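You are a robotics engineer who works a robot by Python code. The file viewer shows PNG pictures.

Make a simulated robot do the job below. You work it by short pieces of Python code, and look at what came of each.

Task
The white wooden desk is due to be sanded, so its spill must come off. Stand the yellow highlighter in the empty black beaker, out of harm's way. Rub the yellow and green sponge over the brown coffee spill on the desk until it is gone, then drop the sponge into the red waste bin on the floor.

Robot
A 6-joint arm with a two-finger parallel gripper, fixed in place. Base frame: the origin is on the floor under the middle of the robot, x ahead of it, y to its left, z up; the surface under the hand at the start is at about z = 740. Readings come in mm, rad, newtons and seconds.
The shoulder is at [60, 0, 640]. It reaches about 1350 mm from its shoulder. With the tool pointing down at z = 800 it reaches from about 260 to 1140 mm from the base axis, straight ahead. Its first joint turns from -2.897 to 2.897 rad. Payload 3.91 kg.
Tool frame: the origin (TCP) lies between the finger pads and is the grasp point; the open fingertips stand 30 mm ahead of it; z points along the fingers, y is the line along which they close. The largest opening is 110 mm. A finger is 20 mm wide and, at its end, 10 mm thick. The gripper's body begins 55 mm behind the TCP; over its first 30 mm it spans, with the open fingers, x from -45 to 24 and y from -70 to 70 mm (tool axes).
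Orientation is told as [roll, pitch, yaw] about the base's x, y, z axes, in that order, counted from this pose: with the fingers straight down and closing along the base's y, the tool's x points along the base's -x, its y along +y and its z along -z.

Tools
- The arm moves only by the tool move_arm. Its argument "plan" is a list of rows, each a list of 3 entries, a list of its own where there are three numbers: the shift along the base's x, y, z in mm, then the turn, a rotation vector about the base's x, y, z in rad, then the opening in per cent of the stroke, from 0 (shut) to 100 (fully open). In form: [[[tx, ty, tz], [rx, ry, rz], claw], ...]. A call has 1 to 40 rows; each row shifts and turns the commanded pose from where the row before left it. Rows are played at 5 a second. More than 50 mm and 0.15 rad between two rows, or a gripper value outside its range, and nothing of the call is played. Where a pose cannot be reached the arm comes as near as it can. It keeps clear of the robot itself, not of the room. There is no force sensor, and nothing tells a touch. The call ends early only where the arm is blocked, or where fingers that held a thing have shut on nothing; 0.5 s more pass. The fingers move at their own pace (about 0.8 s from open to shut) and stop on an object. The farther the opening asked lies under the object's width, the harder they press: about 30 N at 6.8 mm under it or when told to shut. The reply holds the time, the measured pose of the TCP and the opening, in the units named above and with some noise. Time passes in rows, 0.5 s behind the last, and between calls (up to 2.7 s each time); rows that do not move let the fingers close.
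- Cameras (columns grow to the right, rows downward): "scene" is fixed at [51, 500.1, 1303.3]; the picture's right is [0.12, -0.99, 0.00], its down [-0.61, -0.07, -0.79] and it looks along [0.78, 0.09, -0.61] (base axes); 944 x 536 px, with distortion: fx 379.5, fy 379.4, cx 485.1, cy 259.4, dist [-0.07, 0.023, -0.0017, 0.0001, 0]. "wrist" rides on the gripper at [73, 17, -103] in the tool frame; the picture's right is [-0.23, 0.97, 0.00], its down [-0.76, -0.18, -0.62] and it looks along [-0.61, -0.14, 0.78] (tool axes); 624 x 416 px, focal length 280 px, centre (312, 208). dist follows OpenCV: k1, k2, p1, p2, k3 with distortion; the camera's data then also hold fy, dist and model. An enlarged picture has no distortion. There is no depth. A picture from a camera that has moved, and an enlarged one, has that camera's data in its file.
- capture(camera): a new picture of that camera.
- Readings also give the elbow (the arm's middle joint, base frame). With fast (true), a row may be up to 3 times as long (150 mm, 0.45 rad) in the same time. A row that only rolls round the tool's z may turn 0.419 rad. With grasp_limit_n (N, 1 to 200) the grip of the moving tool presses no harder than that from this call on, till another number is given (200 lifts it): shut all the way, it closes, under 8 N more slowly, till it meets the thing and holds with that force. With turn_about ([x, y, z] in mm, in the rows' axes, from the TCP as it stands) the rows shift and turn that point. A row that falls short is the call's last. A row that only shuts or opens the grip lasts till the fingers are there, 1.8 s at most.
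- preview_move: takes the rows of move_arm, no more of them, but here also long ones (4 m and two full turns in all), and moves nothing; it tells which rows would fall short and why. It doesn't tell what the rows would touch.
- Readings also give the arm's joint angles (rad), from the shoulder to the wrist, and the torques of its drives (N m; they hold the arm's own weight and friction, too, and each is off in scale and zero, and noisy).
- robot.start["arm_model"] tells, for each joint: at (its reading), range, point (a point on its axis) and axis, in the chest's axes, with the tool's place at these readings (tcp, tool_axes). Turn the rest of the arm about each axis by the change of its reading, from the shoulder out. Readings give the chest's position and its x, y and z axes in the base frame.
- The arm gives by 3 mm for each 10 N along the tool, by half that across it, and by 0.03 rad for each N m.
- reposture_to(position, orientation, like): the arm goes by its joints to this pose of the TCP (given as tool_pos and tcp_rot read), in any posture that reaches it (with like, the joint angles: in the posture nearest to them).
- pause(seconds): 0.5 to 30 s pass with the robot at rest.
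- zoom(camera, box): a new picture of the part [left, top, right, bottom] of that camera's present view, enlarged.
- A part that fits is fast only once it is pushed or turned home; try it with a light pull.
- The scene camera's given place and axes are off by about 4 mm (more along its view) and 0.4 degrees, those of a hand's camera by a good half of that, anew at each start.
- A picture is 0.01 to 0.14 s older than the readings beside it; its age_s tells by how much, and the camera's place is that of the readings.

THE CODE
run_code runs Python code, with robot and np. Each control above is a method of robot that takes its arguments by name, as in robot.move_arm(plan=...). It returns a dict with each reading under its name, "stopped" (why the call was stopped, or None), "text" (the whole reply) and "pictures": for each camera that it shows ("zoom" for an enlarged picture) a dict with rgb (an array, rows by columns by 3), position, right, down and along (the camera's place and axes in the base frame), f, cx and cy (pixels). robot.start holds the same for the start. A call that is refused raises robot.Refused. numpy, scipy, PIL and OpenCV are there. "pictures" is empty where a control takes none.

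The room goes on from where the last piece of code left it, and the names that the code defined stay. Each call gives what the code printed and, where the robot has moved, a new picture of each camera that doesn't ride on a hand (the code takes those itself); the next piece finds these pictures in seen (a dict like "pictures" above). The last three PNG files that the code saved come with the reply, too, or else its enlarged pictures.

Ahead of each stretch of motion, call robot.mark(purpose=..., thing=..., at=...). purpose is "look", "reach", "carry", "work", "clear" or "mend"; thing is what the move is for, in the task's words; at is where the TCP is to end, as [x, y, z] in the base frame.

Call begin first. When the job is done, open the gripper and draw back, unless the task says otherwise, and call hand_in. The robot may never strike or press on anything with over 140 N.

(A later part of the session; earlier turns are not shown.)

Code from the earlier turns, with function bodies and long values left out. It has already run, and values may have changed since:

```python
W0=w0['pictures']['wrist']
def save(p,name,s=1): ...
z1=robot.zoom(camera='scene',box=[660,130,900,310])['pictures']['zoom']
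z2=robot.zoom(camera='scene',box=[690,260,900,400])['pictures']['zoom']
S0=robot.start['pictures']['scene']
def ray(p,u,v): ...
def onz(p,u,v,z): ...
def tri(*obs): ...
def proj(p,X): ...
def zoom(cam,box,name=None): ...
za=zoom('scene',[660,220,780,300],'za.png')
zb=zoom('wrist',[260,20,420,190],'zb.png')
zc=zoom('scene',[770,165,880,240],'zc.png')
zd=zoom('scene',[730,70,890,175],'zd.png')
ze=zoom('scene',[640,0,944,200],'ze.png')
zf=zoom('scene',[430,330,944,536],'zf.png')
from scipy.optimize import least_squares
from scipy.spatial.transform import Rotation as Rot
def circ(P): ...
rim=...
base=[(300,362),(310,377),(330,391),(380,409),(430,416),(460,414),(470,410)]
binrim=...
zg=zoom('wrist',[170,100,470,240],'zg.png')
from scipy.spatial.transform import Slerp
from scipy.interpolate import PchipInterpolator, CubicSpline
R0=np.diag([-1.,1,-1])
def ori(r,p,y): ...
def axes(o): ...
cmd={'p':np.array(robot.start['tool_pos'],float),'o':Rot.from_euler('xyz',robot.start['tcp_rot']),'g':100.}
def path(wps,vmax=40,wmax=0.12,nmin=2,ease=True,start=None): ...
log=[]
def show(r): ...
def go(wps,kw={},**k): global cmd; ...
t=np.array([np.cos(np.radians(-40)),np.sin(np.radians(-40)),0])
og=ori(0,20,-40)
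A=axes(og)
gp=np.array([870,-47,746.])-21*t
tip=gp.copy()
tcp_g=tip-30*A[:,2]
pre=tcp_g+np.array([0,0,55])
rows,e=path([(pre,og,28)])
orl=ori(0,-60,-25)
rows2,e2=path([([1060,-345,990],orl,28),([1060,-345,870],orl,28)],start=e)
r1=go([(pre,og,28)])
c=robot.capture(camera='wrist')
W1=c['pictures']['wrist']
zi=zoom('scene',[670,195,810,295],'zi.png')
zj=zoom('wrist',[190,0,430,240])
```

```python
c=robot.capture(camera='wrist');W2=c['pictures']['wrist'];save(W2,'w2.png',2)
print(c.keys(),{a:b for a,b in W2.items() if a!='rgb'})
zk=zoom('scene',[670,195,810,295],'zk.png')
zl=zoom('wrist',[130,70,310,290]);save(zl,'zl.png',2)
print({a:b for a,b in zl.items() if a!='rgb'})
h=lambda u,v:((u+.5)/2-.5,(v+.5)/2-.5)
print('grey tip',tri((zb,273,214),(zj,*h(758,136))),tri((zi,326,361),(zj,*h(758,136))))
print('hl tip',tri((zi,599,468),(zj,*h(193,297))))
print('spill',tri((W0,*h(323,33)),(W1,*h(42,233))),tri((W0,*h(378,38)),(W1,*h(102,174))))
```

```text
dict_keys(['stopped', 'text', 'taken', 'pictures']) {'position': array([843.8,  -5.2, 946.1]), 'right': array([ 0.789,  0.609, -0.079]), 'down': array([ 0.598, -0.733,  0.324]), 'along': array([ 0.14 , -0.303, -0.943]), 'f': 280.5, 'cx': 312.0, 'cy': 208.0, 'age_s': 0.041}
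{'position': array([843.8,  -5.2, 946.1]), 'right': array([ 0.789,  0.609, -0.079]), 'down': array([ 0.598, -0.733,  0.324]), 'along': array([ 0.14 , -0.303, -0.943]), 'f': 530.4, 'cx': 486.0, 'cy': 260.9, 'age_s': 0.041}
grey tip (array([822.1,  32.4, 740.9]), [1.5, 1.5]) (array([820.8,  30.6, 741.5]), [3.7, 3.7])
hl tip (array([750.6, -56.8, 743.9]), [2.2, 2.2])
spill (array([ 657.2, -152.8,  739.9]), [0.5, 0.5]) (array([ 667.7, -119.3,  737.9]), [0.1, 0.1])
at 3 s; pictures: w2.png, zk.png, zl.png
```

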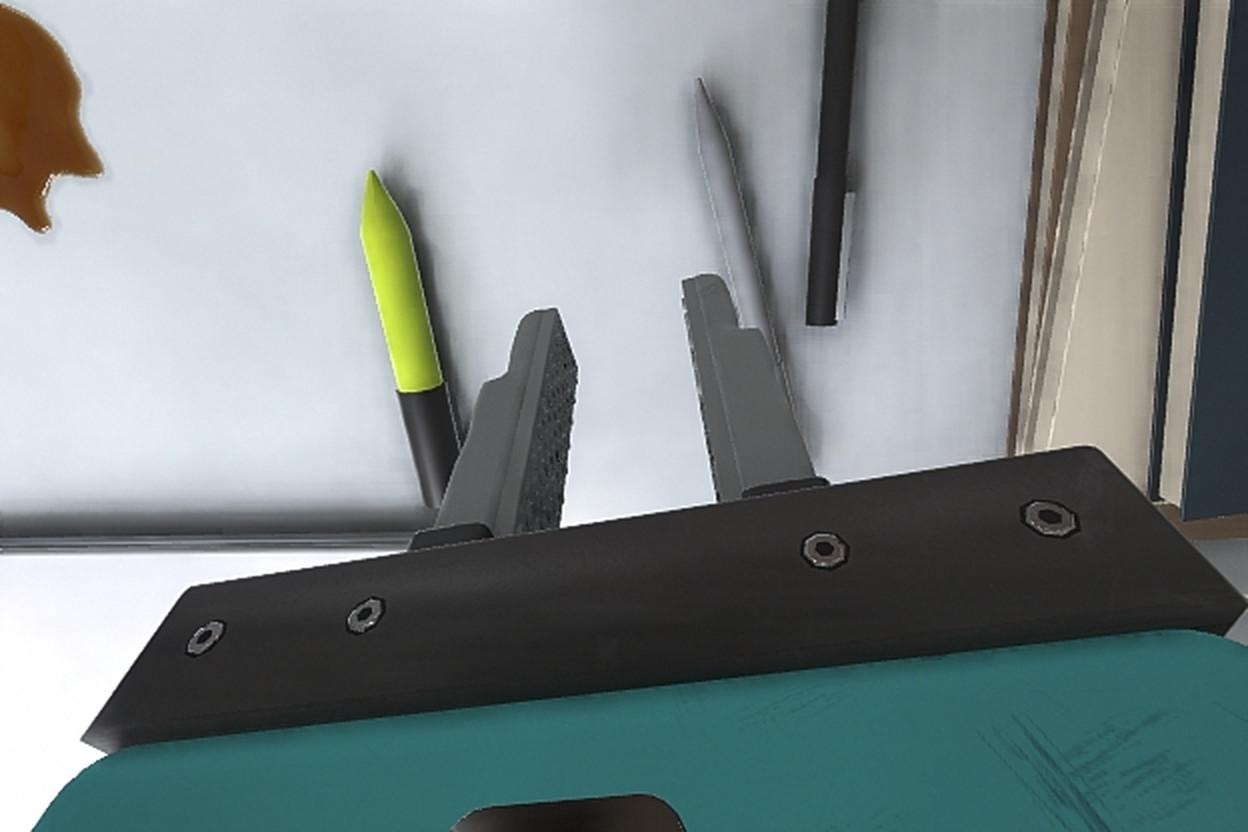

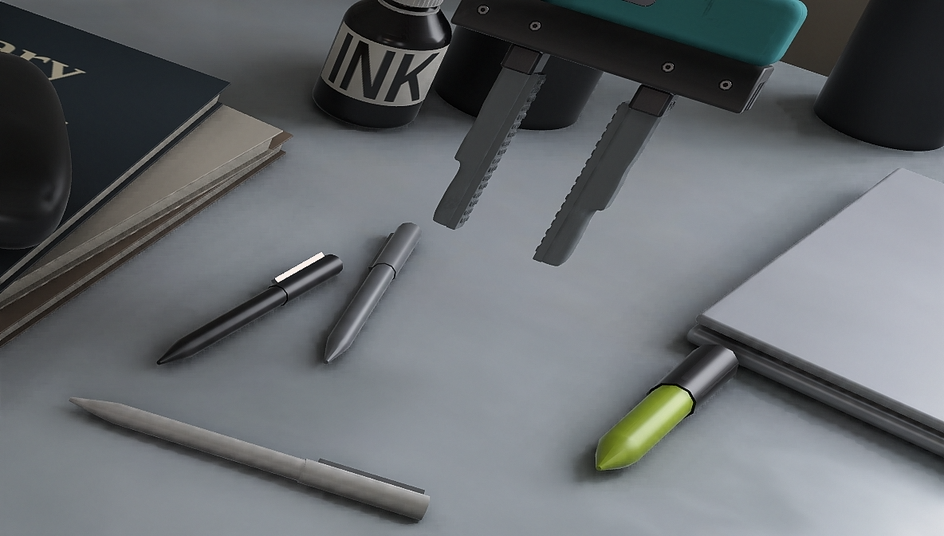

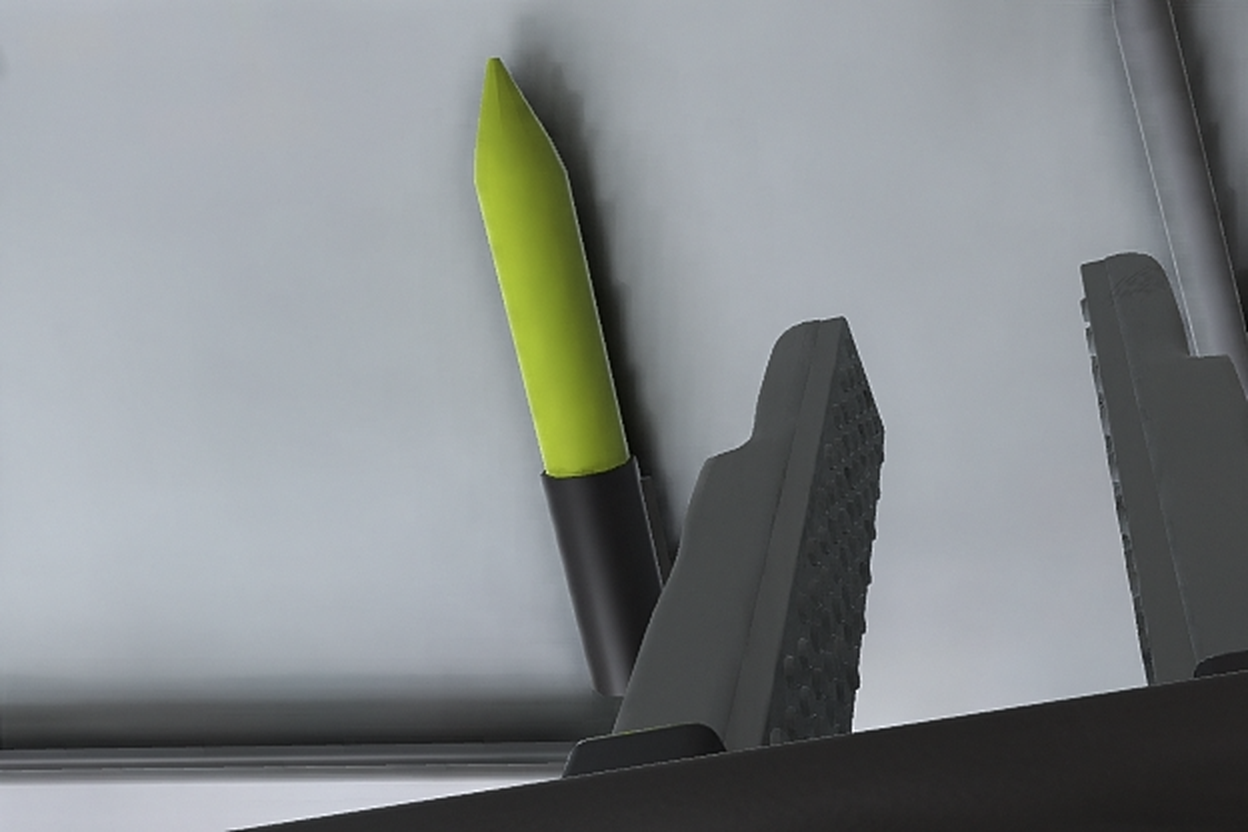

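```python
def toolpose(r): return np.array(r['tool_pos'],float),axes(Rot.from_euler('xyz',r['tcp_rot']))
for r,W in ((robot.start,W0),(r1,W1)):
    p,A_=toolpose(r);print(A_.T@(W['position']-p),A_.T@W['right'],A_.T@W['down'],A_.T@W['along'])
def camM(p): 
    M=np.array([p['right'],p['down'],p['along']],float).T
    u,s,vt=np.linalg.svd(M);return u@vt
def corr(p,x,e=None):
    M=camM(p);q={k:v for k,v in p.items()}
    pos=p['position']+M@x[:3];M=M@Rot.from_rotvec(x[3:6]).as_matrix()
    if e is not None: pos=pos+e[:3];M=Rot.from_rotvec(e[3:]).as_matrix()@M
    q['position']=pos;q['right'],q['down'],q['along']=M.T;return q
# observations: name -> list of (pic, stop index or None for scene, u, v)
OBS={
'wtip':[(za,None,107,333),(zb,0,473,95)],
'btip':[(za,None,218,286),(zb,0,394,172),(zg,0,*h(846,85))],
'gtip':[(za,None,430,285),(zg,0,*h(642,159)),(zj,1,*h(758,136))],
'htip0':[(za,None,478,353),(zg,0,*h(616,40))],
'htip':[(zi,None,599,467),(zl,1,*h(493,59))],
'bend':[(za,None,443,161),(zg,0,*h(608,368)),(zj,1,*h(973,562))],
'sp1':[(z2,None,604,217),(W0,0,*h(323,33)),(W1,1,*h(42,233))],
'sp2':[(z2,None,526,199),(W0,0,*h(378,38)),(W1,1,*h(102,174))],
'diary':[(zi,None,231,81),(zg,0,*h(716,618)),(W1,1,*h(1181,521))],
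}
STOPS=[robot.start,r1]
# finger corners: (pic, is_scene, stop, sx, sy, u, v)
FO=[(zg,0,0,1,1,*h(1054,219)),(zg,0,0,-1,1,*h(1051,358)),(zg,0,0,1,-1,*h(152,413)),(zg,0,0,-1,-1,*h(217,531)),
(zl,0,1,1,1,*h(1081,265)),(zl,0,1,1,-1,*h(845,317)),(zl,0,1,-1,-1,*h(884,428)),
(zd,1,0,-1,-1,525,428),(zd,1,0,1,-1,557,449),(zd,1,0,1,1,222,437),(zi,1,1,1,1,455,230),(zi,1,1,1,-1,533,260)]
def ba(verbose=True):
    names=list(OBS);X0=[tri(*[(p,u,v) for p,k,u,v in OBS[n]])[0] for n in names];ns=len(STOPS)
    def unpack(x): return x[:6],x[6:12],x[12:15],x[15:15+6*ns].reshape(ns,6),x[15+6*ns:].reshape(-1,3)
    def res(x):
        xs,xw,fg,E,X=unpack(x);r=[xs[:3]/[3,3,5],xs[3:]/0.006,xw[:3]/[1.8,1.8,3],xw[3:]/0.0035,fg/[1,1,0.7]]
        for e in E: r+=[e[:3]/0.8,e[3:]/0.002]
        for n,Xi in zip(names,X):
            for p,k,u,v in OBS[n]:
                q=corr(p,xs) if k is None else corr(p,xw,E[k])
                sig=np.hypot(0.8,0.5*p['f']/np.linalg.norm(Xi-p['position']))
                r.append((proj(q,Xi)-[u,v])/sig)
        for p,sc,k,sx,sy,u,v in FO:
            tp,A_=toolpose(STOPS[k]);Xi=tp+A_@[sx*(10+fg[0]),sy*(STOPS[k]['finger_gap']/2+fg[1]),30+fg[2]]
            if sc: q=corr(p,xs);Xi=Xi+E[k][:3]
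            else: q=corr(p,xw)
            sig=np.hypot(0.8,0.4*p['f']/np.linalg.norm(Xi-p['position']))
            r.append((proj(q,Xi)-[u,v])/sig)
        return np.concatenate(r)
    s=least_squares(res,np.r_[np.zeros(15+6*ns),np.ravel(X0)],x_scale='jac')
    xs,xw,fg,E,X=unpack(s.x);sd=unpack(np.sqrt(np.diag(np.linalg.inv(s.jac.T@s.jac))))[4]
    if verbose:
        print('cost',2*s.cost,len(s.fun)-len(s.x),'max',abs(s.fun).max(),'\nxs',xs[:3],np.degrees(xs[3:]),'\nxw',xw[:3],np.degrees(xw[3:]),'\nfg',fg,'\nE',E[:,:3])
        for n,Xi,si in zip(names,X,sd): print(n,Xi.round(1),si.round(1))
    return xs,xw,E,dict(zip(names,X))
xs,xw,E,PT=ba()
zlc=corr(zl,xw,E[1]);zic=corr(zi,xs);W1c=corr(W1,xw,E[1])
zh_=PT['htip'][2]
for n,(u,v) in dict(tip=(493,59),l1=(475,180),r1=(567,172),l2=(541,474),r2=(636,457),endl=(596,692),end=(620,696),clip=(651,477)).items(): print(n,onz(zlc,*h(u,v),zh_))
print('scene end',onz(zic,719,358,zh_))
print('laptop',onz(W1c,*h(0,551),750),onz(W1c,*h(400,549),750),onz(zic,697,317,750),onz(zic,944,427,750))
zm=zoom('scene',[740,0,920,125],'zm.png')
```

```text
[  74.499   15.9   -100.449] [-0.227  0.974 -0.   ] [-0.763 -0.178 -0.622] [-0.606 -0.141  0.783]
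[  73.231   16.723 -101.35 ] [-0.226  0.974  0.   ] [-0.762 -0.176 -0.623] [-0.607 -0.141  0.782]
cost 54.31775666570153 45 max 2.1933304958139233 
xs [-0.98  -2.589 -3.695] [ 0.334 -0.288  0.185] 
xw [0.068 1.057 2.568] [-0.134  0.054  0.174] 
fg [-0.691  0.916  0.18 ] 
E [[ 0.275 -0.33  -0.309]
 [-0.309  0.257  0.112]]
wtip [783.9 156.  742.5] [1.1 0.9 1.4]
btip [816.4 107.9 742.6] [1.1 0.9 1.4]
gtip [824.7  31.  743.8] [0.9 0.8 1.2]
htip0 [781.6  30.5 746.4] [1.1 0.9 1.4]
htip [755.3 -55.  747.4] [0.9 0.9 1.2]
bend [906.6  -1.4 745.4] [1.1 0.9 1.4]
sp1 [ 661.1 -152.   740.9] [1.  1.1 1.4]
sp2 [ 672.1 -118.2  739.7] [1.  1.  1.3]
diary [1025.2   21.6  777.9] [1.8 1.  1.7]
tip [755.375 -54.925 747.395]
l1 [762.562 -75.074 747.395]
r1 [775.665 -63.242 747.395]
l2 [ 800.487 -116.678  747.395]
r2 [ 813.927 -101.372  747.395]
endl [ 834.527 -152.017  747.395]
end [ 839.128 -149.429  747.395]
clip [ 818.489 -102.999  747.395]
scene end [ 842.445 -146.103  747.395]
laptop [ 695.589 -295.324  750.   ] [ 836.546 -174.417  750.   ] [ 871.104 -149.248  750.   ] [ 797.342 -215.038  750.   ]
at 3 s; pictures: zm.png
```

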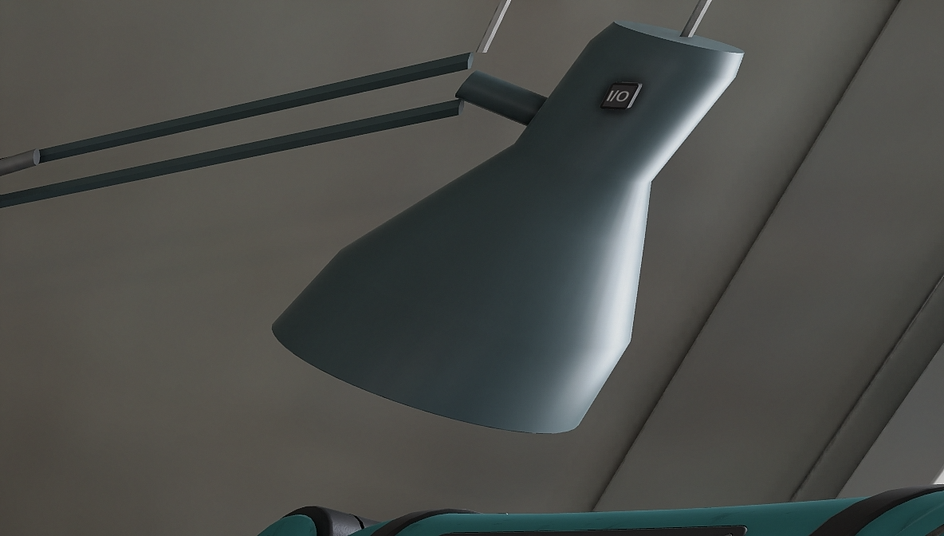

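```python
zmc=corr(zm,xs);S0c=corr(S0,xs)
sh=[(272,328),(285,345),(330,373),(400,401),(470,423),(530,433),(565,433),(579,427)]
for z in (1020,1040,1060,1080,1100,1120): print(z,circ([onz(zmc,u,v,z) for u,v in sh]))
zn=zoom('scene',[650,110,730,185],'zn.png')
zo=zoom('scene',[640,20,760,100],'zo.png')
zp=zoom('scene',[700,105,880,250],'zp.png')
zcc=corr(zc,xs)
print('base',circ([onz(zcc,u,v,738.5) for u,v in base]))
for z in (835,838,840,845): print(z,circ([onz(zcc,u,v,z) for u,v in rim]))
```

```text
1020 (array([1449.608, -538.415]), np.float64(201.22800838630883), np.float64(16.827227002657597))
1040 (array([1352.253, -466.142]), np.float64(187.2350629361821), np.float64(15.65709928825449))
1060 (array([1254.897, -393.869]), np.float64(173.24211748613544), np.float64(14.486971573843984))
1080 (array([1157.542, -321.596]), np.float64(159.24917203647595), np.float64(13.316843859402049))
1100 (array([1060.187, -249.323]), np.float64(145.25622658889796), np.float64(12.146716144790101))
1120 (array([ 962.831, -177.05 ]), np.float64(131.26328113534), np.float64(10.97658843066625))
base (array([1089.919, -353.726]), np.float64(29.68322565959647), np.float64(0.47900253906190543))
835 (array([1100.642, -362.654]), np.float64(34.040081862464035), np.float64(0.6923535881862674))
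838 (array([1093.97 , -357.172]), np.float64(33.82400626741325), np.float64(0.6879587481806624))
840 (array([1089.522, -353.518]), np.float64(33.67995587066979), np.float64(0.6850288548436442))
845 (array([1078.403, -344.382]), np.float64(33.319829878909275), np.float64(0.6777041215009953))
at 3 s; pictures: zn.png, zo.png, zp.png
```

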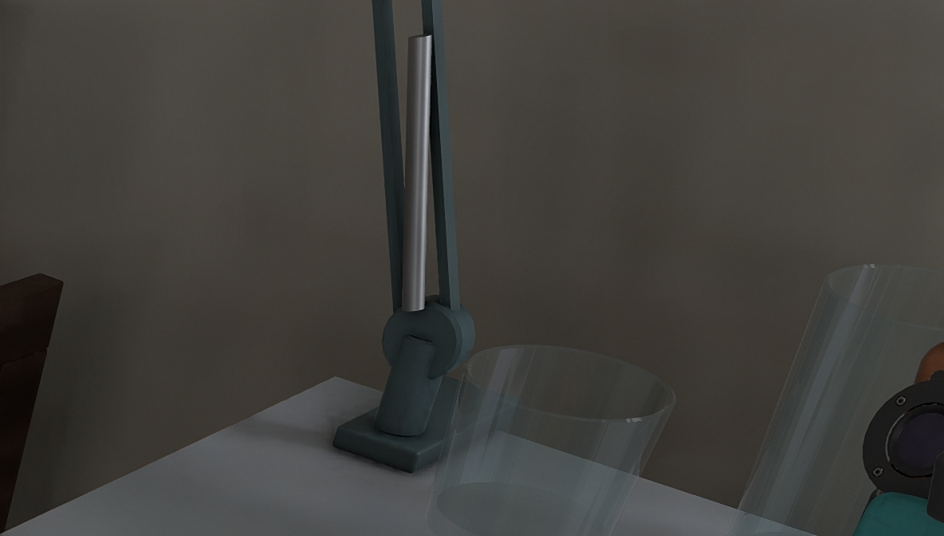

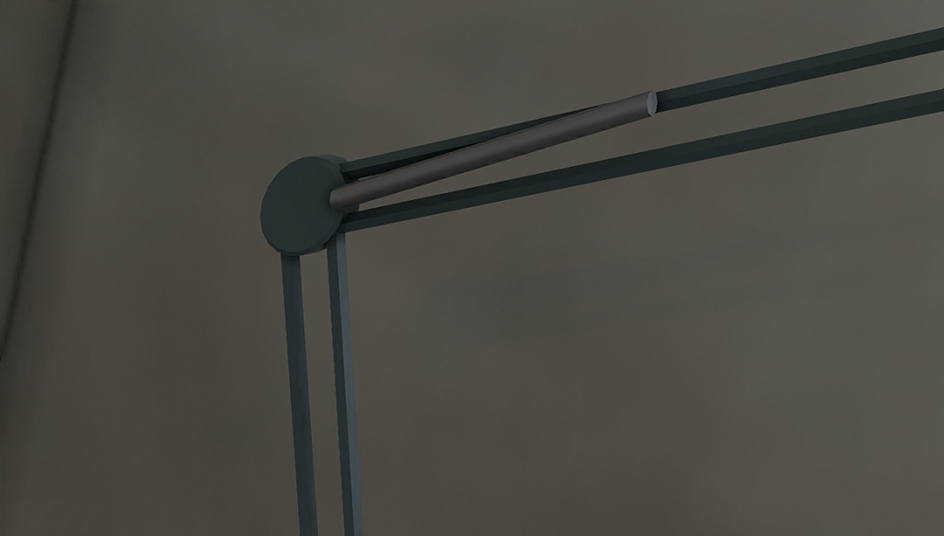

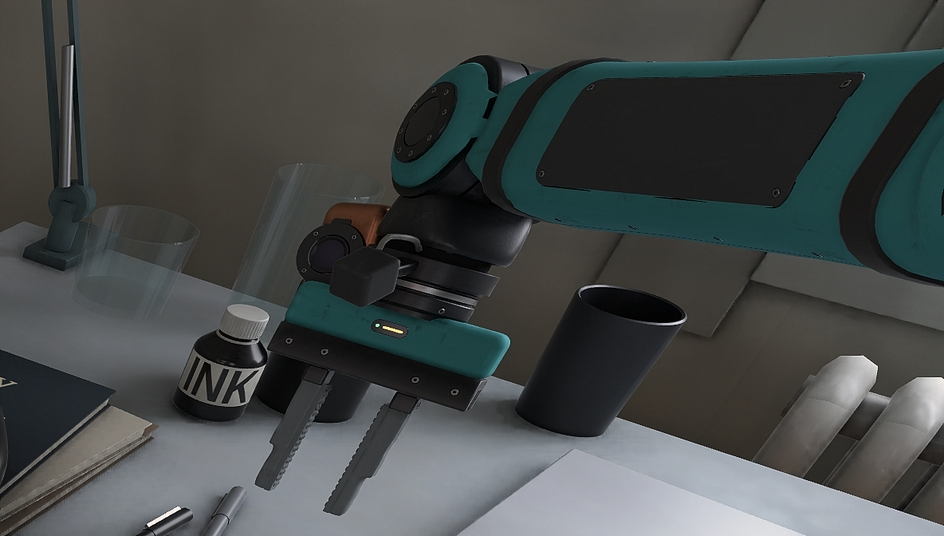

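```python
znc=corr(zn,xs);zoc=corr(zo,xs)
a=onz(znc,332,446,738.5);b=onz(znc,413,473,738.5);c_=onz(znc,437,459,738.5)
print(a,b,c_,np.degrees(np.arctan2(*(b-a)[1::-1])),np.degrees(np.arctan2(*(c_-b)[1::-1])))
lb=onz(znc,402,425,752);print('post',lb)
def onplane(p,u,v,P0,n):
    o,d=ray(p,u,v);return o+d*((P0-o)@n)/(d@n)
for ang in (-125,-130,-135,-140,-145):
    n=np.array([-np.sin(np.radians(ang)),np.cos(np.radians(ang)),0])
    print(ang,'pivot',onplane(znc,428,338,lb,n).round(),'elbow',onplane(zoc,310,204,lb,n).round(),'wr',onplane(zmc,468,80,lb,n).round(),'top',onplane(zmc,678,38,lb,n).round(),'L',onplane(zmc,272,328,lb,n).round(),'R',onplane(zmc,579,427,lb,n).round())
print('desk',onz(S0c,527,232,738.5),onz(znc,335,377,738.5),onz(S0c,740,359,738.5),onz(S0c,944,263,738.5))
# orange unit in the tool frame from two scene views
def totool(p,r):
    tp,A_=toolpose(r);q=dict(p);q['position']=A_.T@(p['position']-tp)
    for k in ('right','down','along'): q[k]=A_.T@p[k]
    return q
zet=totool(corr(ze,xs),robot.start);zpt=totool(corr(zp,xs),r1)
print('lens',tri((zet,485,160),(zpt,327,255)))
print('cam box',tri((zet,652,207),(zpt,364,277)))
print('led',tri((zet,594,236),(zpt,392,328)))
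print('orange top',tri((zet,510,80),(zpt,360,205)))
```

```text
[1361.831   -7.071  738.5  ] [1333.012  -38.766  738.5  ] [1351.401  -55.726  738.5  ] -132.27901435917917 -42.68427997792409
post [1360.574  -37.145  752.   ]
-125 pivot [1361.  -36.  798.] elbow [1432.   64. 1122.] wr [1230. -223. 1227.] top [1183. -291. 1250.] L [1254. -190. 1087.] R [1153. -333. 1054.]
-130 pivot [1362.  -36.  798.] elbow [1443.   61. 1120.] wr [1213. -213. 1228.] top [1160. -276. 1251.] L [1239. -182. 1090.] R [1128. -314. 1059.]
-135 pivot [1362.  -36.  798.] elbow [1455.   57. 1119.] wr [1196. -202. 1230.] top [1138. -260. 1253.] L [1225. -173. 1093.] R [1103. -295. 1065.]
-140 pivot [1362.  -36.  798.] elbow [1468.   53. 1117.] wr [1178. -191. 1231.] top [1115. -244. 1254.] L [1209. -164. 1096.] R [1077. -275. 1071.]
-145 pivot [1362.  -36.  798.] elbow [1483.   48. 1115.] wr [1158. -179. 1232.] top [1090. -226. 1255.] L [1193. -155. 1099.] R [1050. -255. 1077.]
desk [916.476 493.947 738.5  ] [1452.951  -32.551  738.5  ] [532.342  82.626 738.5  ] [ 893.577 -560.216  738.5  ]
lens (array([ -11.7,   56.2, -120.4]), [0.8, 0.8])
cam box (array([  82. ,   19.4, -114. ]), [0.4, 0.4])
led (array([ 26. ,  -0. , -88.8]), [0.6, 0.6])
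orange top (array([ -25.8,   54.8, -157.4]), [3.5, 3.5])
at 3 s; pictures: none, as the robot has not moved
```

```python
cmd['p']=cmd['p']+np.array([-2.3,0,-0.4])
ya=-46.5
t=np.array([np.cos(np.radians(ya)),np.sin(np.radians(ya)),0]);nn=np.array([-t[1],t[0],0])
og=ori(0,22,ya);A=axes(og)
tip=np.array([755.4,-55,744.3])+102*t
tcp_g=tip-30*A[:,2];print(tip,tcp_g)
robot.mark(purpose='reach',thing='yellow highlighter',at=tcp_g.round(1).tolist())
r2=go([(tcp_g+np.array([2,8,32]),og,38),(tcp_g,og,38)],vmax=22)
c=robot.capture(camera='wrist');W2=c['pictures']['wrist'];save(W2,'w2.png',2)
zq=zoom('scene',[730,225,830,295],'zq.png')
zr=zoom('wrist',[220,0,400,250]);save(zr,'zr.png',2)
```

```text
[ 825.612 -128.988  744.3  ] [ 833.348 -137.14   772.116]
8 rows; cmd [ 833.348 -137.14   772.116]
stopped None t 5.4 pos [833.9, -137.3, 771.9] rot [  0.    22.   -46.35] gap 40.8 
 q [0.229, 0.496, 0.0, 1.478, 0.208, 1.489, 0.529] tau [2.51, -57.54, 1.82, -13.03, 0.02, -0.04, -0.47]
at 5 s; pictures: scene, w2.png, zq.png, zr.png
```

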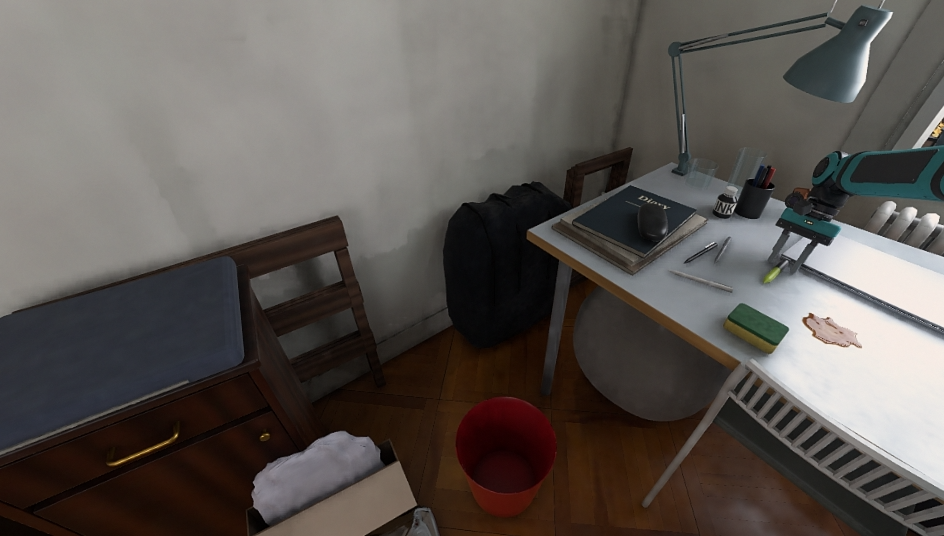

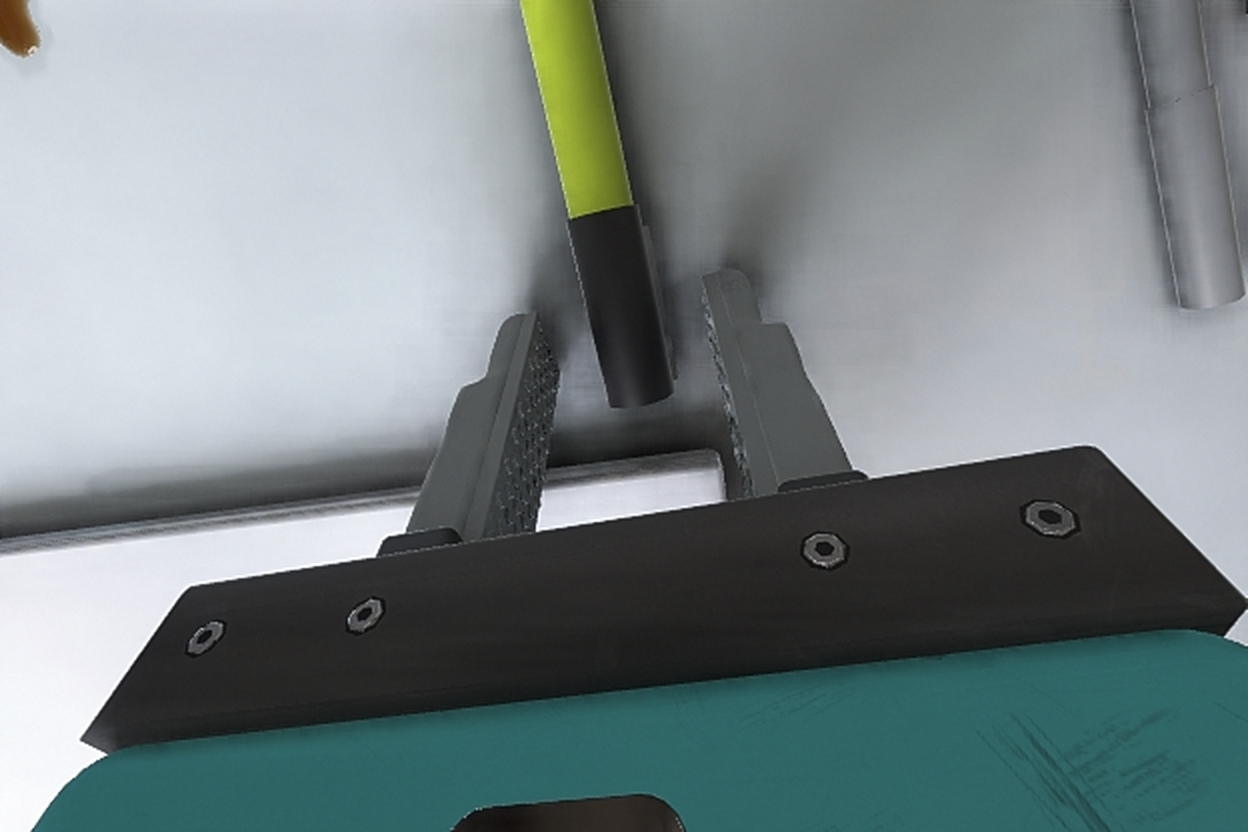

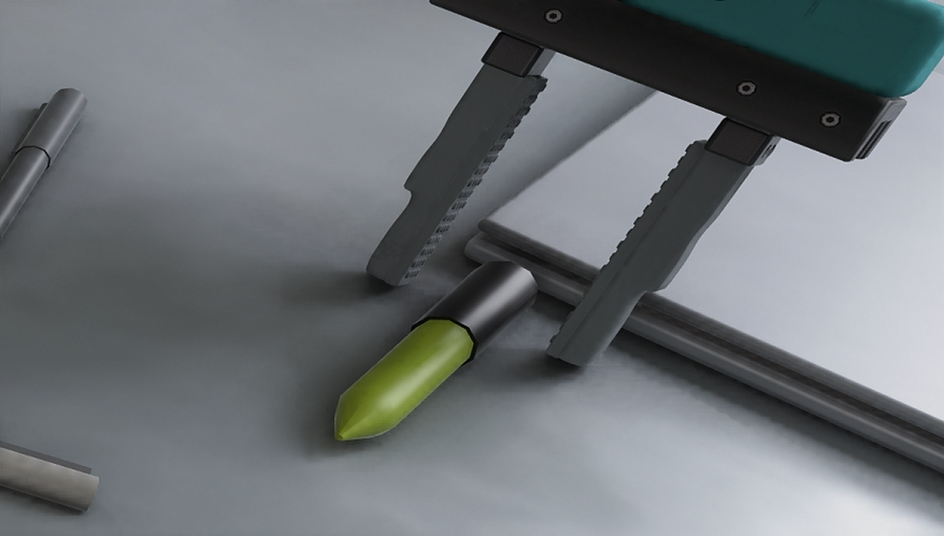

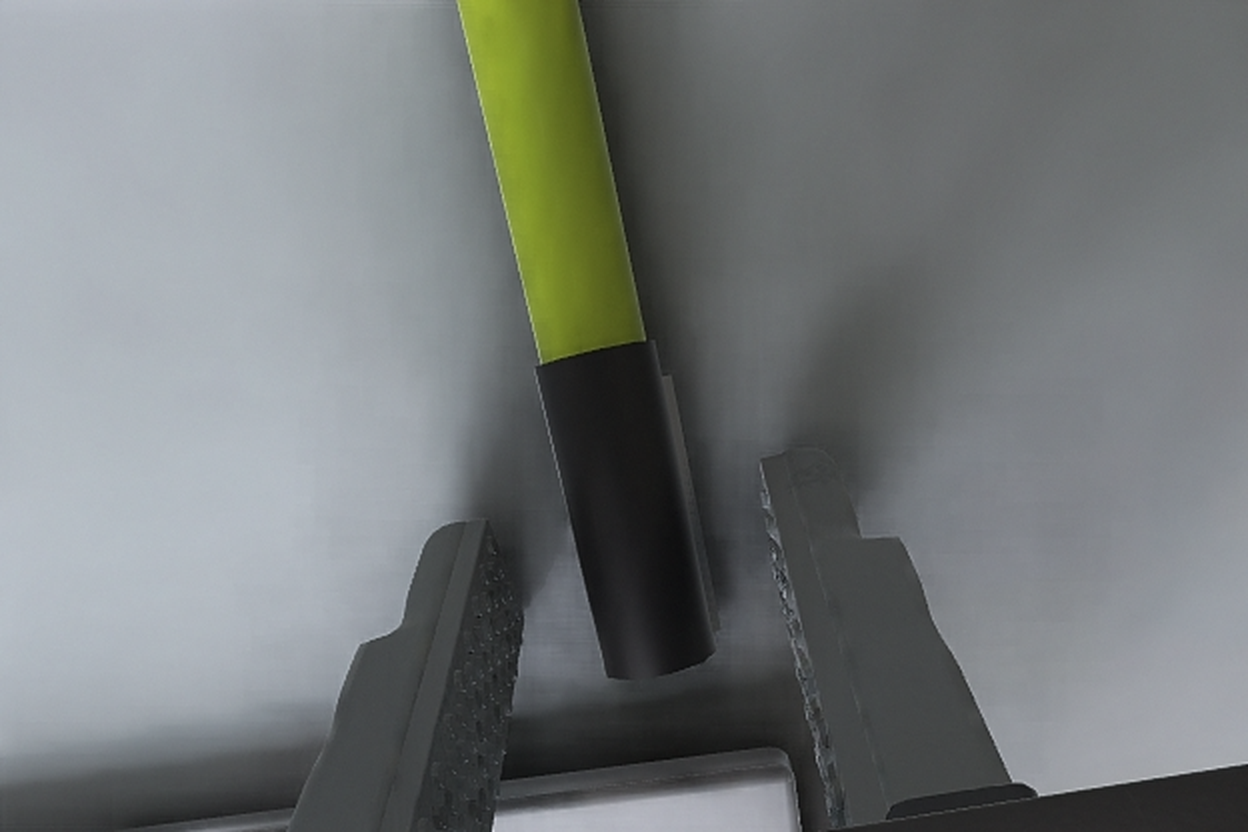

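```python
STOPS.append(r2)
OBS['clip']=[(zl,1,*h(651,477)),(zr,2,*h(672,375))]
OBS['sp1'].append((W2,2,*h(29,57)))
OBS['htip'].append((zq,None,339,436))
OBS['capc']=[(zl,1,*h(588.5,465.5)),(zr,2,*h(595,353)),(zq,None,441,343)]
FO+=[(zr,0,2,1,1,*h(760,459)),(zr,0,2,1,-1,*h(487,519)),(zq,1,2,1,1,400,286),(zq,1,2,1,-1,547,353)]
xs,xw,E,PT=ba()
tp,A_=toolpose(r2);print(tp+A_@[10,0,30],tp+A_@[-10,0,30])
```

```text
cost 92.72736565476181 61 max 3.179879096835782 
xs [-0.782 -2.851 -4.925] [ 0.323 -0.352  0.196] 
xw [-0.213  0.649  2.584] [-0.182  0.113  0.189] 
fg [-0.979  0.871  0.112] 
E [[ 0.367 -0.355 -0.246]
 [ 0.189  0.349 -0.183]
 [-0.578 -0.051  0.2  ]]
wtip [784.2 156.2 742.2] [1.  0.8 1.3]
btip [816.7 108.1 742.3] [1.  0.8 1.3]
gtip [825.1  31.1 743.4] [0.8 0.7 1.1]
htip0 [781.9  30.6 746.1] [1.  0.8 1.3]
htip [755.8 -55.1 747. ] [0.7 0.7 1. ]
bend [907.   -1.2 745.1] [1.  0.8 1.3]
sp1 [ 661.6 -152.5  740.3] [0.8 0.8 1.1]
sp2 [ 672.5 -118.4  739.1] [0.8 0.8 1.1]
diary [1025.8   21.9  777.6] [1.7 0.9 1.5]
clip [ 818.5 -105.7  741.5] [0.8 0.8 2.1]
capc [ 807.7 -109.   746.3] [0.7 0.7 1. ]
[ 819.743 -122.459  747.831] [ 832.542 -135.877  740.338]
at 5 s; pictures: none, as the robot has not moved
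```

```python
r3=robot.move_arm(plan=[[[0,0,-1.3],[0,0,0],30],[[0,0,0],[0,0,0],0]],grasp_limit_n=22);show(r3)
cmd['p']=cmd['p']+[0,0,-1.3];cmd['g']=0.
zq2=zoom('scene',[730,225,830,295],'zq.png')
zr2=zoom('wrist',[220,0,400,250]);save(zr2,'zr.png',2)
```

```text
stopped None t 6.9 pos [834.2, -137.4, 771.7] rot [  0.    22.23 -46.41] gap 16.5 
 q [0.23, 0.499, 0.0, 1.475, 0.211, 1.496, 0.527] tau [2.56, -53.95, 1.75, -11.54, -0.08, -0.26, -0.45]
at 7 s; pictures: scene, zq.png, zr.png
```

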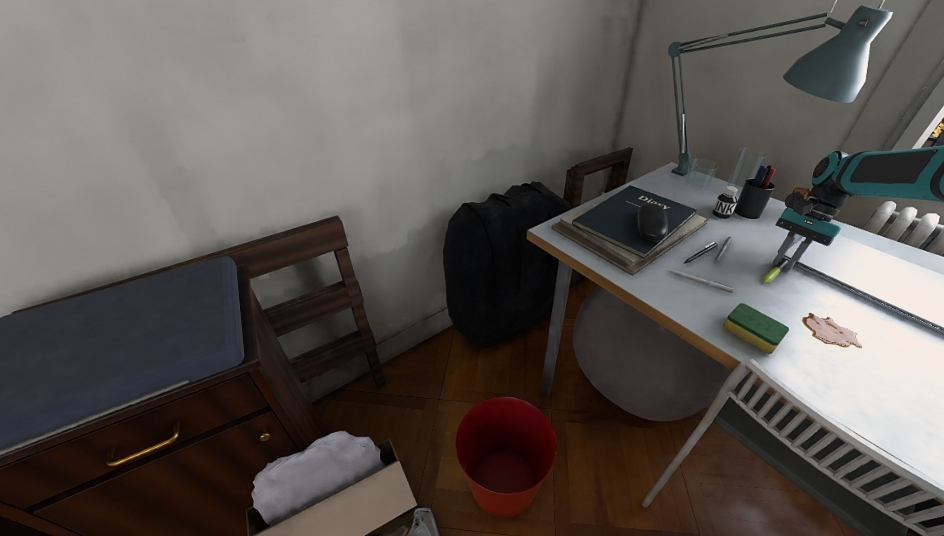

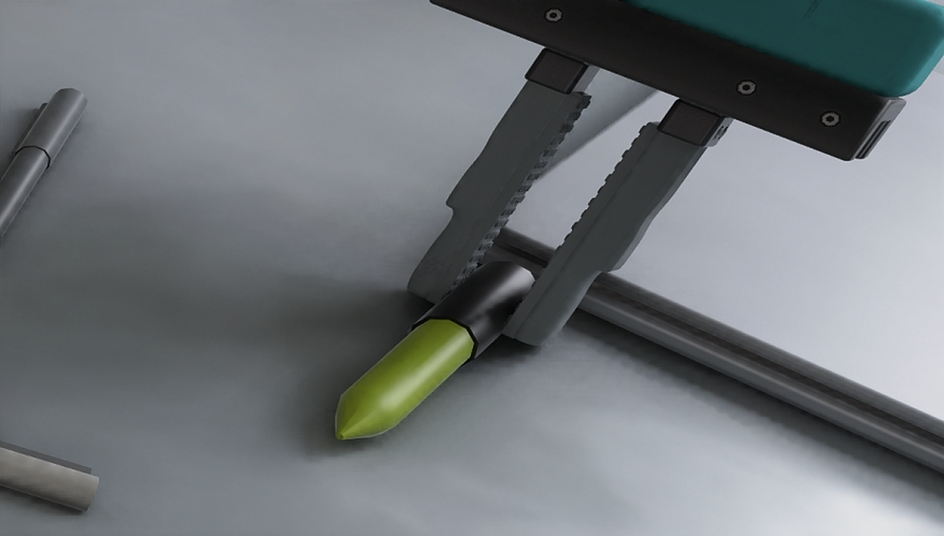

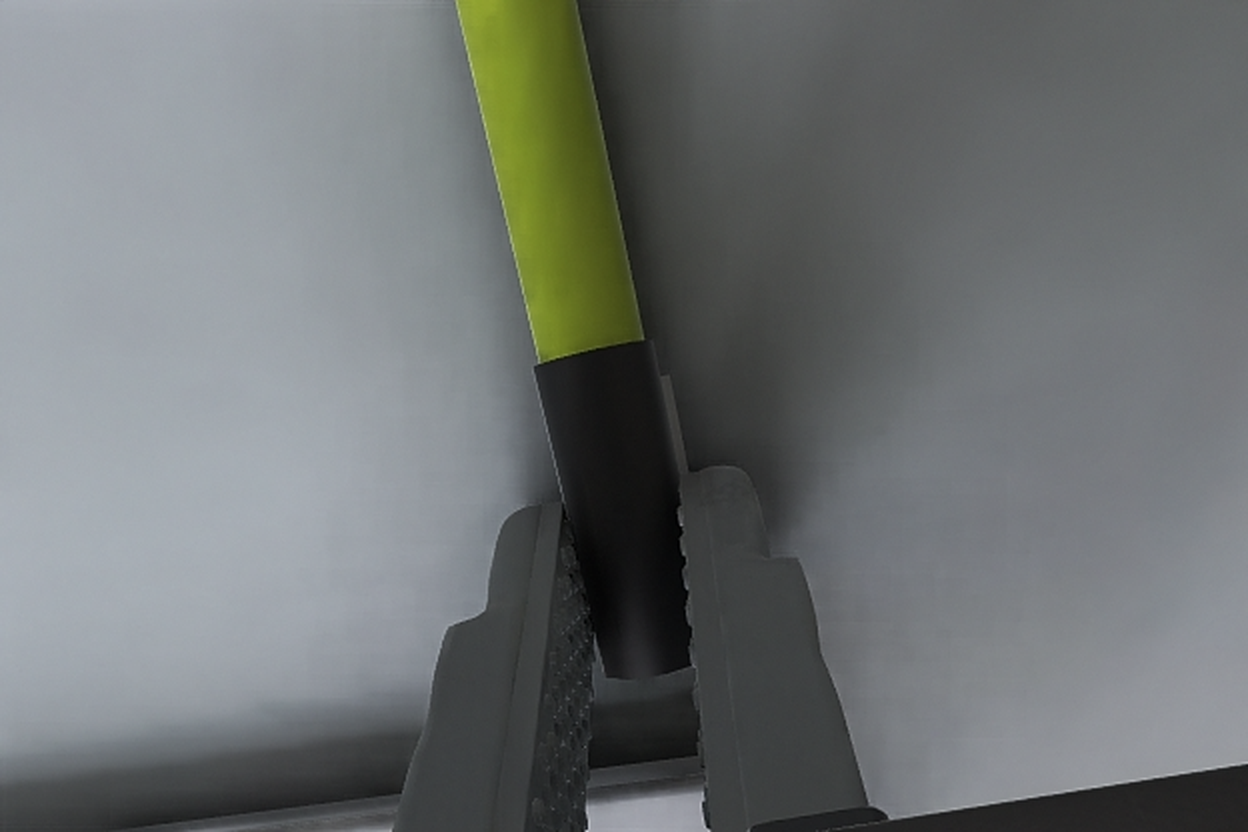

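```python
AM=robot.start['arm_model'];CP=np.array(robot.start['chest position']);CA=np.array(robot.start['chest axes']).T
def fk(q,full=False):
    Rm=np.eye(3);tr=np.zeros(3);pts=[];axs=[]
    for i in range(7):
        p=np.array(AM['point'][i]);a=np.array(AM['axis'][i])
        pts.append(CP+CA@(Rm@p+tr));axs.append(CA@Rm@a)
        Ri=Rot.from_rotvec(a*(q[i]-AM['at'][i])).as_matrix()
        tr=Rm@(p-Ri@p)+tr;Rm=Rm@Ri
    P=CP+CA@(Rm@np.array(AM['tcp'])+tr);M=CA@Rm@np.array(AM['tool_axes']).T
    return (P,M,np.array(pts),np.array(axs)) if full else (P,M)
def ik(P,M,q0):
    f=lambda q:np.r_[fk(q)[0]-P,200*Rot.from_matrix(fk(q)[1]@M.T).as_rotvec(),0.05*(q-q0)]
    return least_squares(f,np.array(q0,float)).x
print(fk(r3['joint angles'])[0],r3['tool_pos'])
tp,A_=toolpose(r3);tipT=A_.T@(PT['htip']-tp);dirT=A_.T@t;print(tipT,dirT)
zcc=corr(zc,xs);print('base',circ([onz(zcc,u,v,738.5) for u,v in base]),circ([onz(zcc,u,v,840) for u,v in rim]))
B=np.array([1090,-353.5,840.])
orl=ori(0,-58,3);Ar=axes(orl);print(Ar@dirT)
hov=B+np.array([-45,-2,22])-Ar@tipT
fin=B+np.array([-9,0,-89])-Ar@tipT
wps=[(cmd['p']+[3,-3,45],og,0),([895,-215,905],ori(0,-18,-20),0),(hov,orl,0)]
rows,e=path(wps,vmax=35,wmax=0.11)
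def sim(rows,q,st=None):
    st=st or cmd;p=st['p'].copy();o=st['o']
    for r in rows:
        p=p+r[0];o=Rot.from_rotvec(r[1])*o;q=ik(p,axes(o),q)
        print(p.round(),'tip',(p+axes(o)@tipT).round(),'corner',(p+axes(o)@[-45,80,-100]).round(),q.round(2))
    return q
q=sim(rows,r3['joint angles'])
rows2,e2=path([(fin+[0,0,100],orl,0),(fin,orl,0)],start=e,vmax=25);sim(rows2,q,e)
print(robot.preview_move(plan=rows+rows2)['text'],hov,fin)
```

```text
[ 830.888 -135.8    775.546] [834.2, -137.4, 771.7]
[95.9   -0.014 65.91 ] [-0.926 -0.002 -0.378]
base (array([1089.639, -352.775]), np.float64(29.690937075573082), np.float64(0.47193672853271856)) (array([1089.23 , -352.598]), np.float64(33.64363841152741), np.float64(0.696762318777578))
[0.17  0.007 0.985]
[ 834. -138.  784.] tip [756. -55. 759.] corner [ 946. -140.  860.] [0.23 0.5  0.   1.46 0.21 1.51 0.53]
[ 835. -139.  808.] tip [757. -57. 783.] corner [ 948. -142.  884.] [0.23 0.49 0.   1.43 0.21 1.55 0.54]
[ 839. -143.  828.] tip [759. -64. 796.] corner [ 947. -138.  909.] [ 0.23  0.47 -0.    1.41  0.18  1.53  0.51]
[ 843. -148.  843.] tip [762. -76. 802.] corner [ 945. -134.  932.] [0.22 0.45 0.   1.41 0.14 1.48 0.46]
[ 849. -156.  855.] tip [767. -90. 805.] corner [ 943. -132.  950.] [0.22 0.43 0.   1.41 0.1  1.42 0.41]
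[ 856. -165.  866.] tip [ 775. -107.  806.] corner [ 941. -131.  966.] [0.22 0.41 0.   1.41 0.06 1.36 0.36]
[ 863. -175.  875.] tip [ 784. -125.  807.] corner [ 939. -132.  979.] [0.22 0.4  0.   1.42 0.03 1.29 0.31]
[ 872. -187.  884.] tip [ 795. -144.  808.] corner [ 937. -134.  991.] [0.23 0.39 0.   1.42 0.   1.22 0.25]
[ 881. -199.  892.] tip [ 808. -164.  809.] corner [ 936. -138. 1001.] [ 0.23  0.38  0.    1.42 -0.02  1.14  0.2 ]
[ 892. -211.  902.] tip [ 823. -184.  811.] corner [ 934. -142. 1011.] [ 0.24  0.37  0.    1.43 -0.03  1.06  0.14]
[ 903. -224.  912.] tip [ 841. -202.  815.] corner [ 932. -150. 1022.] [ 0.26  0.36  0.    1.43 -0.01  0.98  0.07]
[ 916. -238.  922.] tip [ 863. -221.  820.] corner [ 932. -162. 1033.] [ 0.28  0.36  0.    1.43  0.04  0.89 -0.02]
[ 932. -254.  932.] tip [ 887. -241.  825.] corner [ 934. -177. 1043.] [ 0.3   0.37  0.    1.41  0.1   0.81 -0.13]
[ 950. -272.  941.] tip [ 915. -262.  831.] corner [ 939. -193. 1051.] [ 0.33  0.38  0.    1.39  0.19  0.74 -0.25]
[ 970. -291.  951.] tip [ 944. -284.  838.] corner [ 945. -211. 1058.] [ 0.35  0.41  0.    1.36  0.3   0.68 -0.4 ]
[ 992. -311.  960.] tip [ 976. -307.  845.] corner [ 953. -232. 1063.] [ 0.38  0.44  0.    1.32  0.44  0.63 -0.57]
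[1015. -332.  969.] tip [1009. -331.  853.] corner [ 963. -254. 1067.] [ 0.4   0.48  0.    1.27  0.6   0.6  -0.75]
[1031. -348.  975.] tip [1033. -347.  859.] corner [ 971. -271. 1069.] [ 0.42  0.51  0.    1.23  0.71  0.6  -0.88]
[1040. -356.  978.] tip [1045. -355.  862.] corner [ 975. -279. 1069.] [ 0.43  0.53  0.    1.21  0.77  0.6  -0.94]
[1050. -355.  977.] tip [1055. -355.  861.] corner [ 985. -278. 1068.] [ 0.42  0.54  0.    1.18  0.76  0.6  -0.93]
[1069. -354.  973.] tip [1074. -354.  856.] corner [1004. -277. 1064.] [ 0.41  0.58  0.    1.13  0.73  0.6  -0.9 ]
[1076. -354.  963.] tip [1081. -354.  847.] corner [1011. -277. 1054.] [ 0.41  0.59  0.    1.12  0.74  0.59 -0.9 ]
[1076. -354.  948.] tip [1081. -354.  832.] corner [1011. -277. 1039.] [ 0.41  0.59  0.    1.15  0.76  0.57 -0.93]
[1076. -354.  927.] tip [1081. -354.  811.] corner [1011. -277. 1018.] [ 0.41  0.6   0.    1.18  0.8   0.55 -0.98]
[1076. -354.  901.] tip [1081. -354.  784.] corner [1011. -277.  992.] [ 0.41  0.61  0.    1.22  0.86  0.52 -1.04]
[1076. -354.  879.] tip [1081. -354.  763.] corner [1011. -277.  970.] [ 0.41  0.61  0.    1.24  0.91  0.5  -1.1 ]
[1076. -354.  867.] tip [1081. -354.  751.] corner [1011. -277.  958.] [ 0.41  0.62  0.    1.26  0.93  0.49 -1.13]
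every row is in reach [1039.931 -355.752  978.254] [1075.931 -353.752  867.254]
at 7 s; pictures: scene
```

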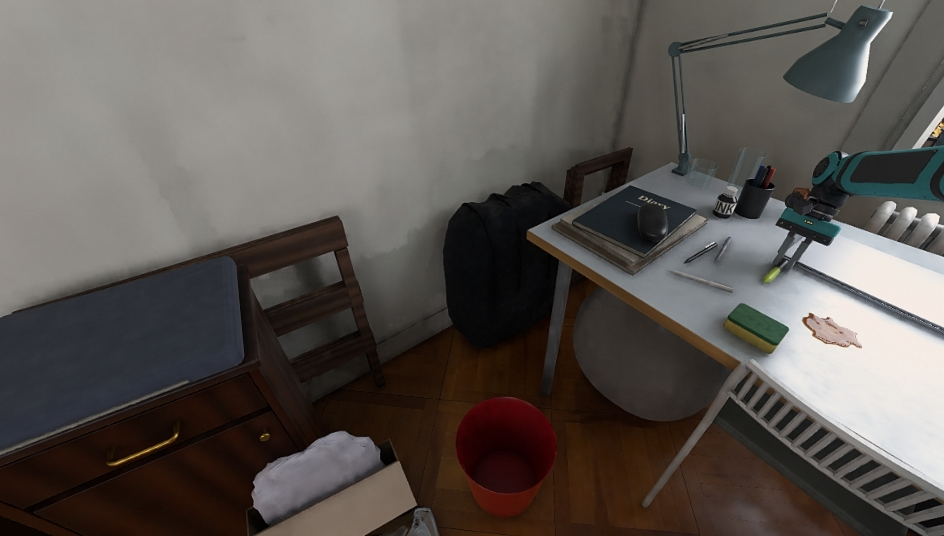

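```python
orl=ori(0,-58,-2);Ar=axes(orl)
B=np.array([1089.5,-353,840.])
hov=B+np.array([-16,1,20])-Ar@tipT
fin=B+np.array([-9,0,-89])-Ar@tipT
robot.mark(purpose='carry',thing='yellow highlighter',at=fin.round(1).tolist())
r4=go([(cmd['p']+[3,-3,45],og,0),([900,-215,912],ori(0,-20,-22),0),(hov+[-45,28,-3],ori(0,-53,-5),0),(hov,orl,0)],vmax=35,wmax=0.11)
c=robot.capture(camera='wrist');W4=c['pictures']['wrist'];save(W4,'w4.png',2)
zs=zoom('scene',[760,80,920,235],'zs.png')
zr4=zoom('wrist',[220,0,400,250]);save(zr4,'zr.png',2)
```

```text
19 rows; cmd [1068.428 -351.809  976.254]
stopped None t 11.3 pos [1070.6, -350.9, 976.7] rot [ -0.06 -57.93  -1.72] gap 16.5 
 q [0.393, 0.553, 0.0, 1.154, 0.628, 0.536, -0.757] tau [1.79, -62.67, 1.57, -16.53, 0.28, -1.21, -0.28]
at 11 s; pictures: scene, w4.png, zs.png, zr.png
```

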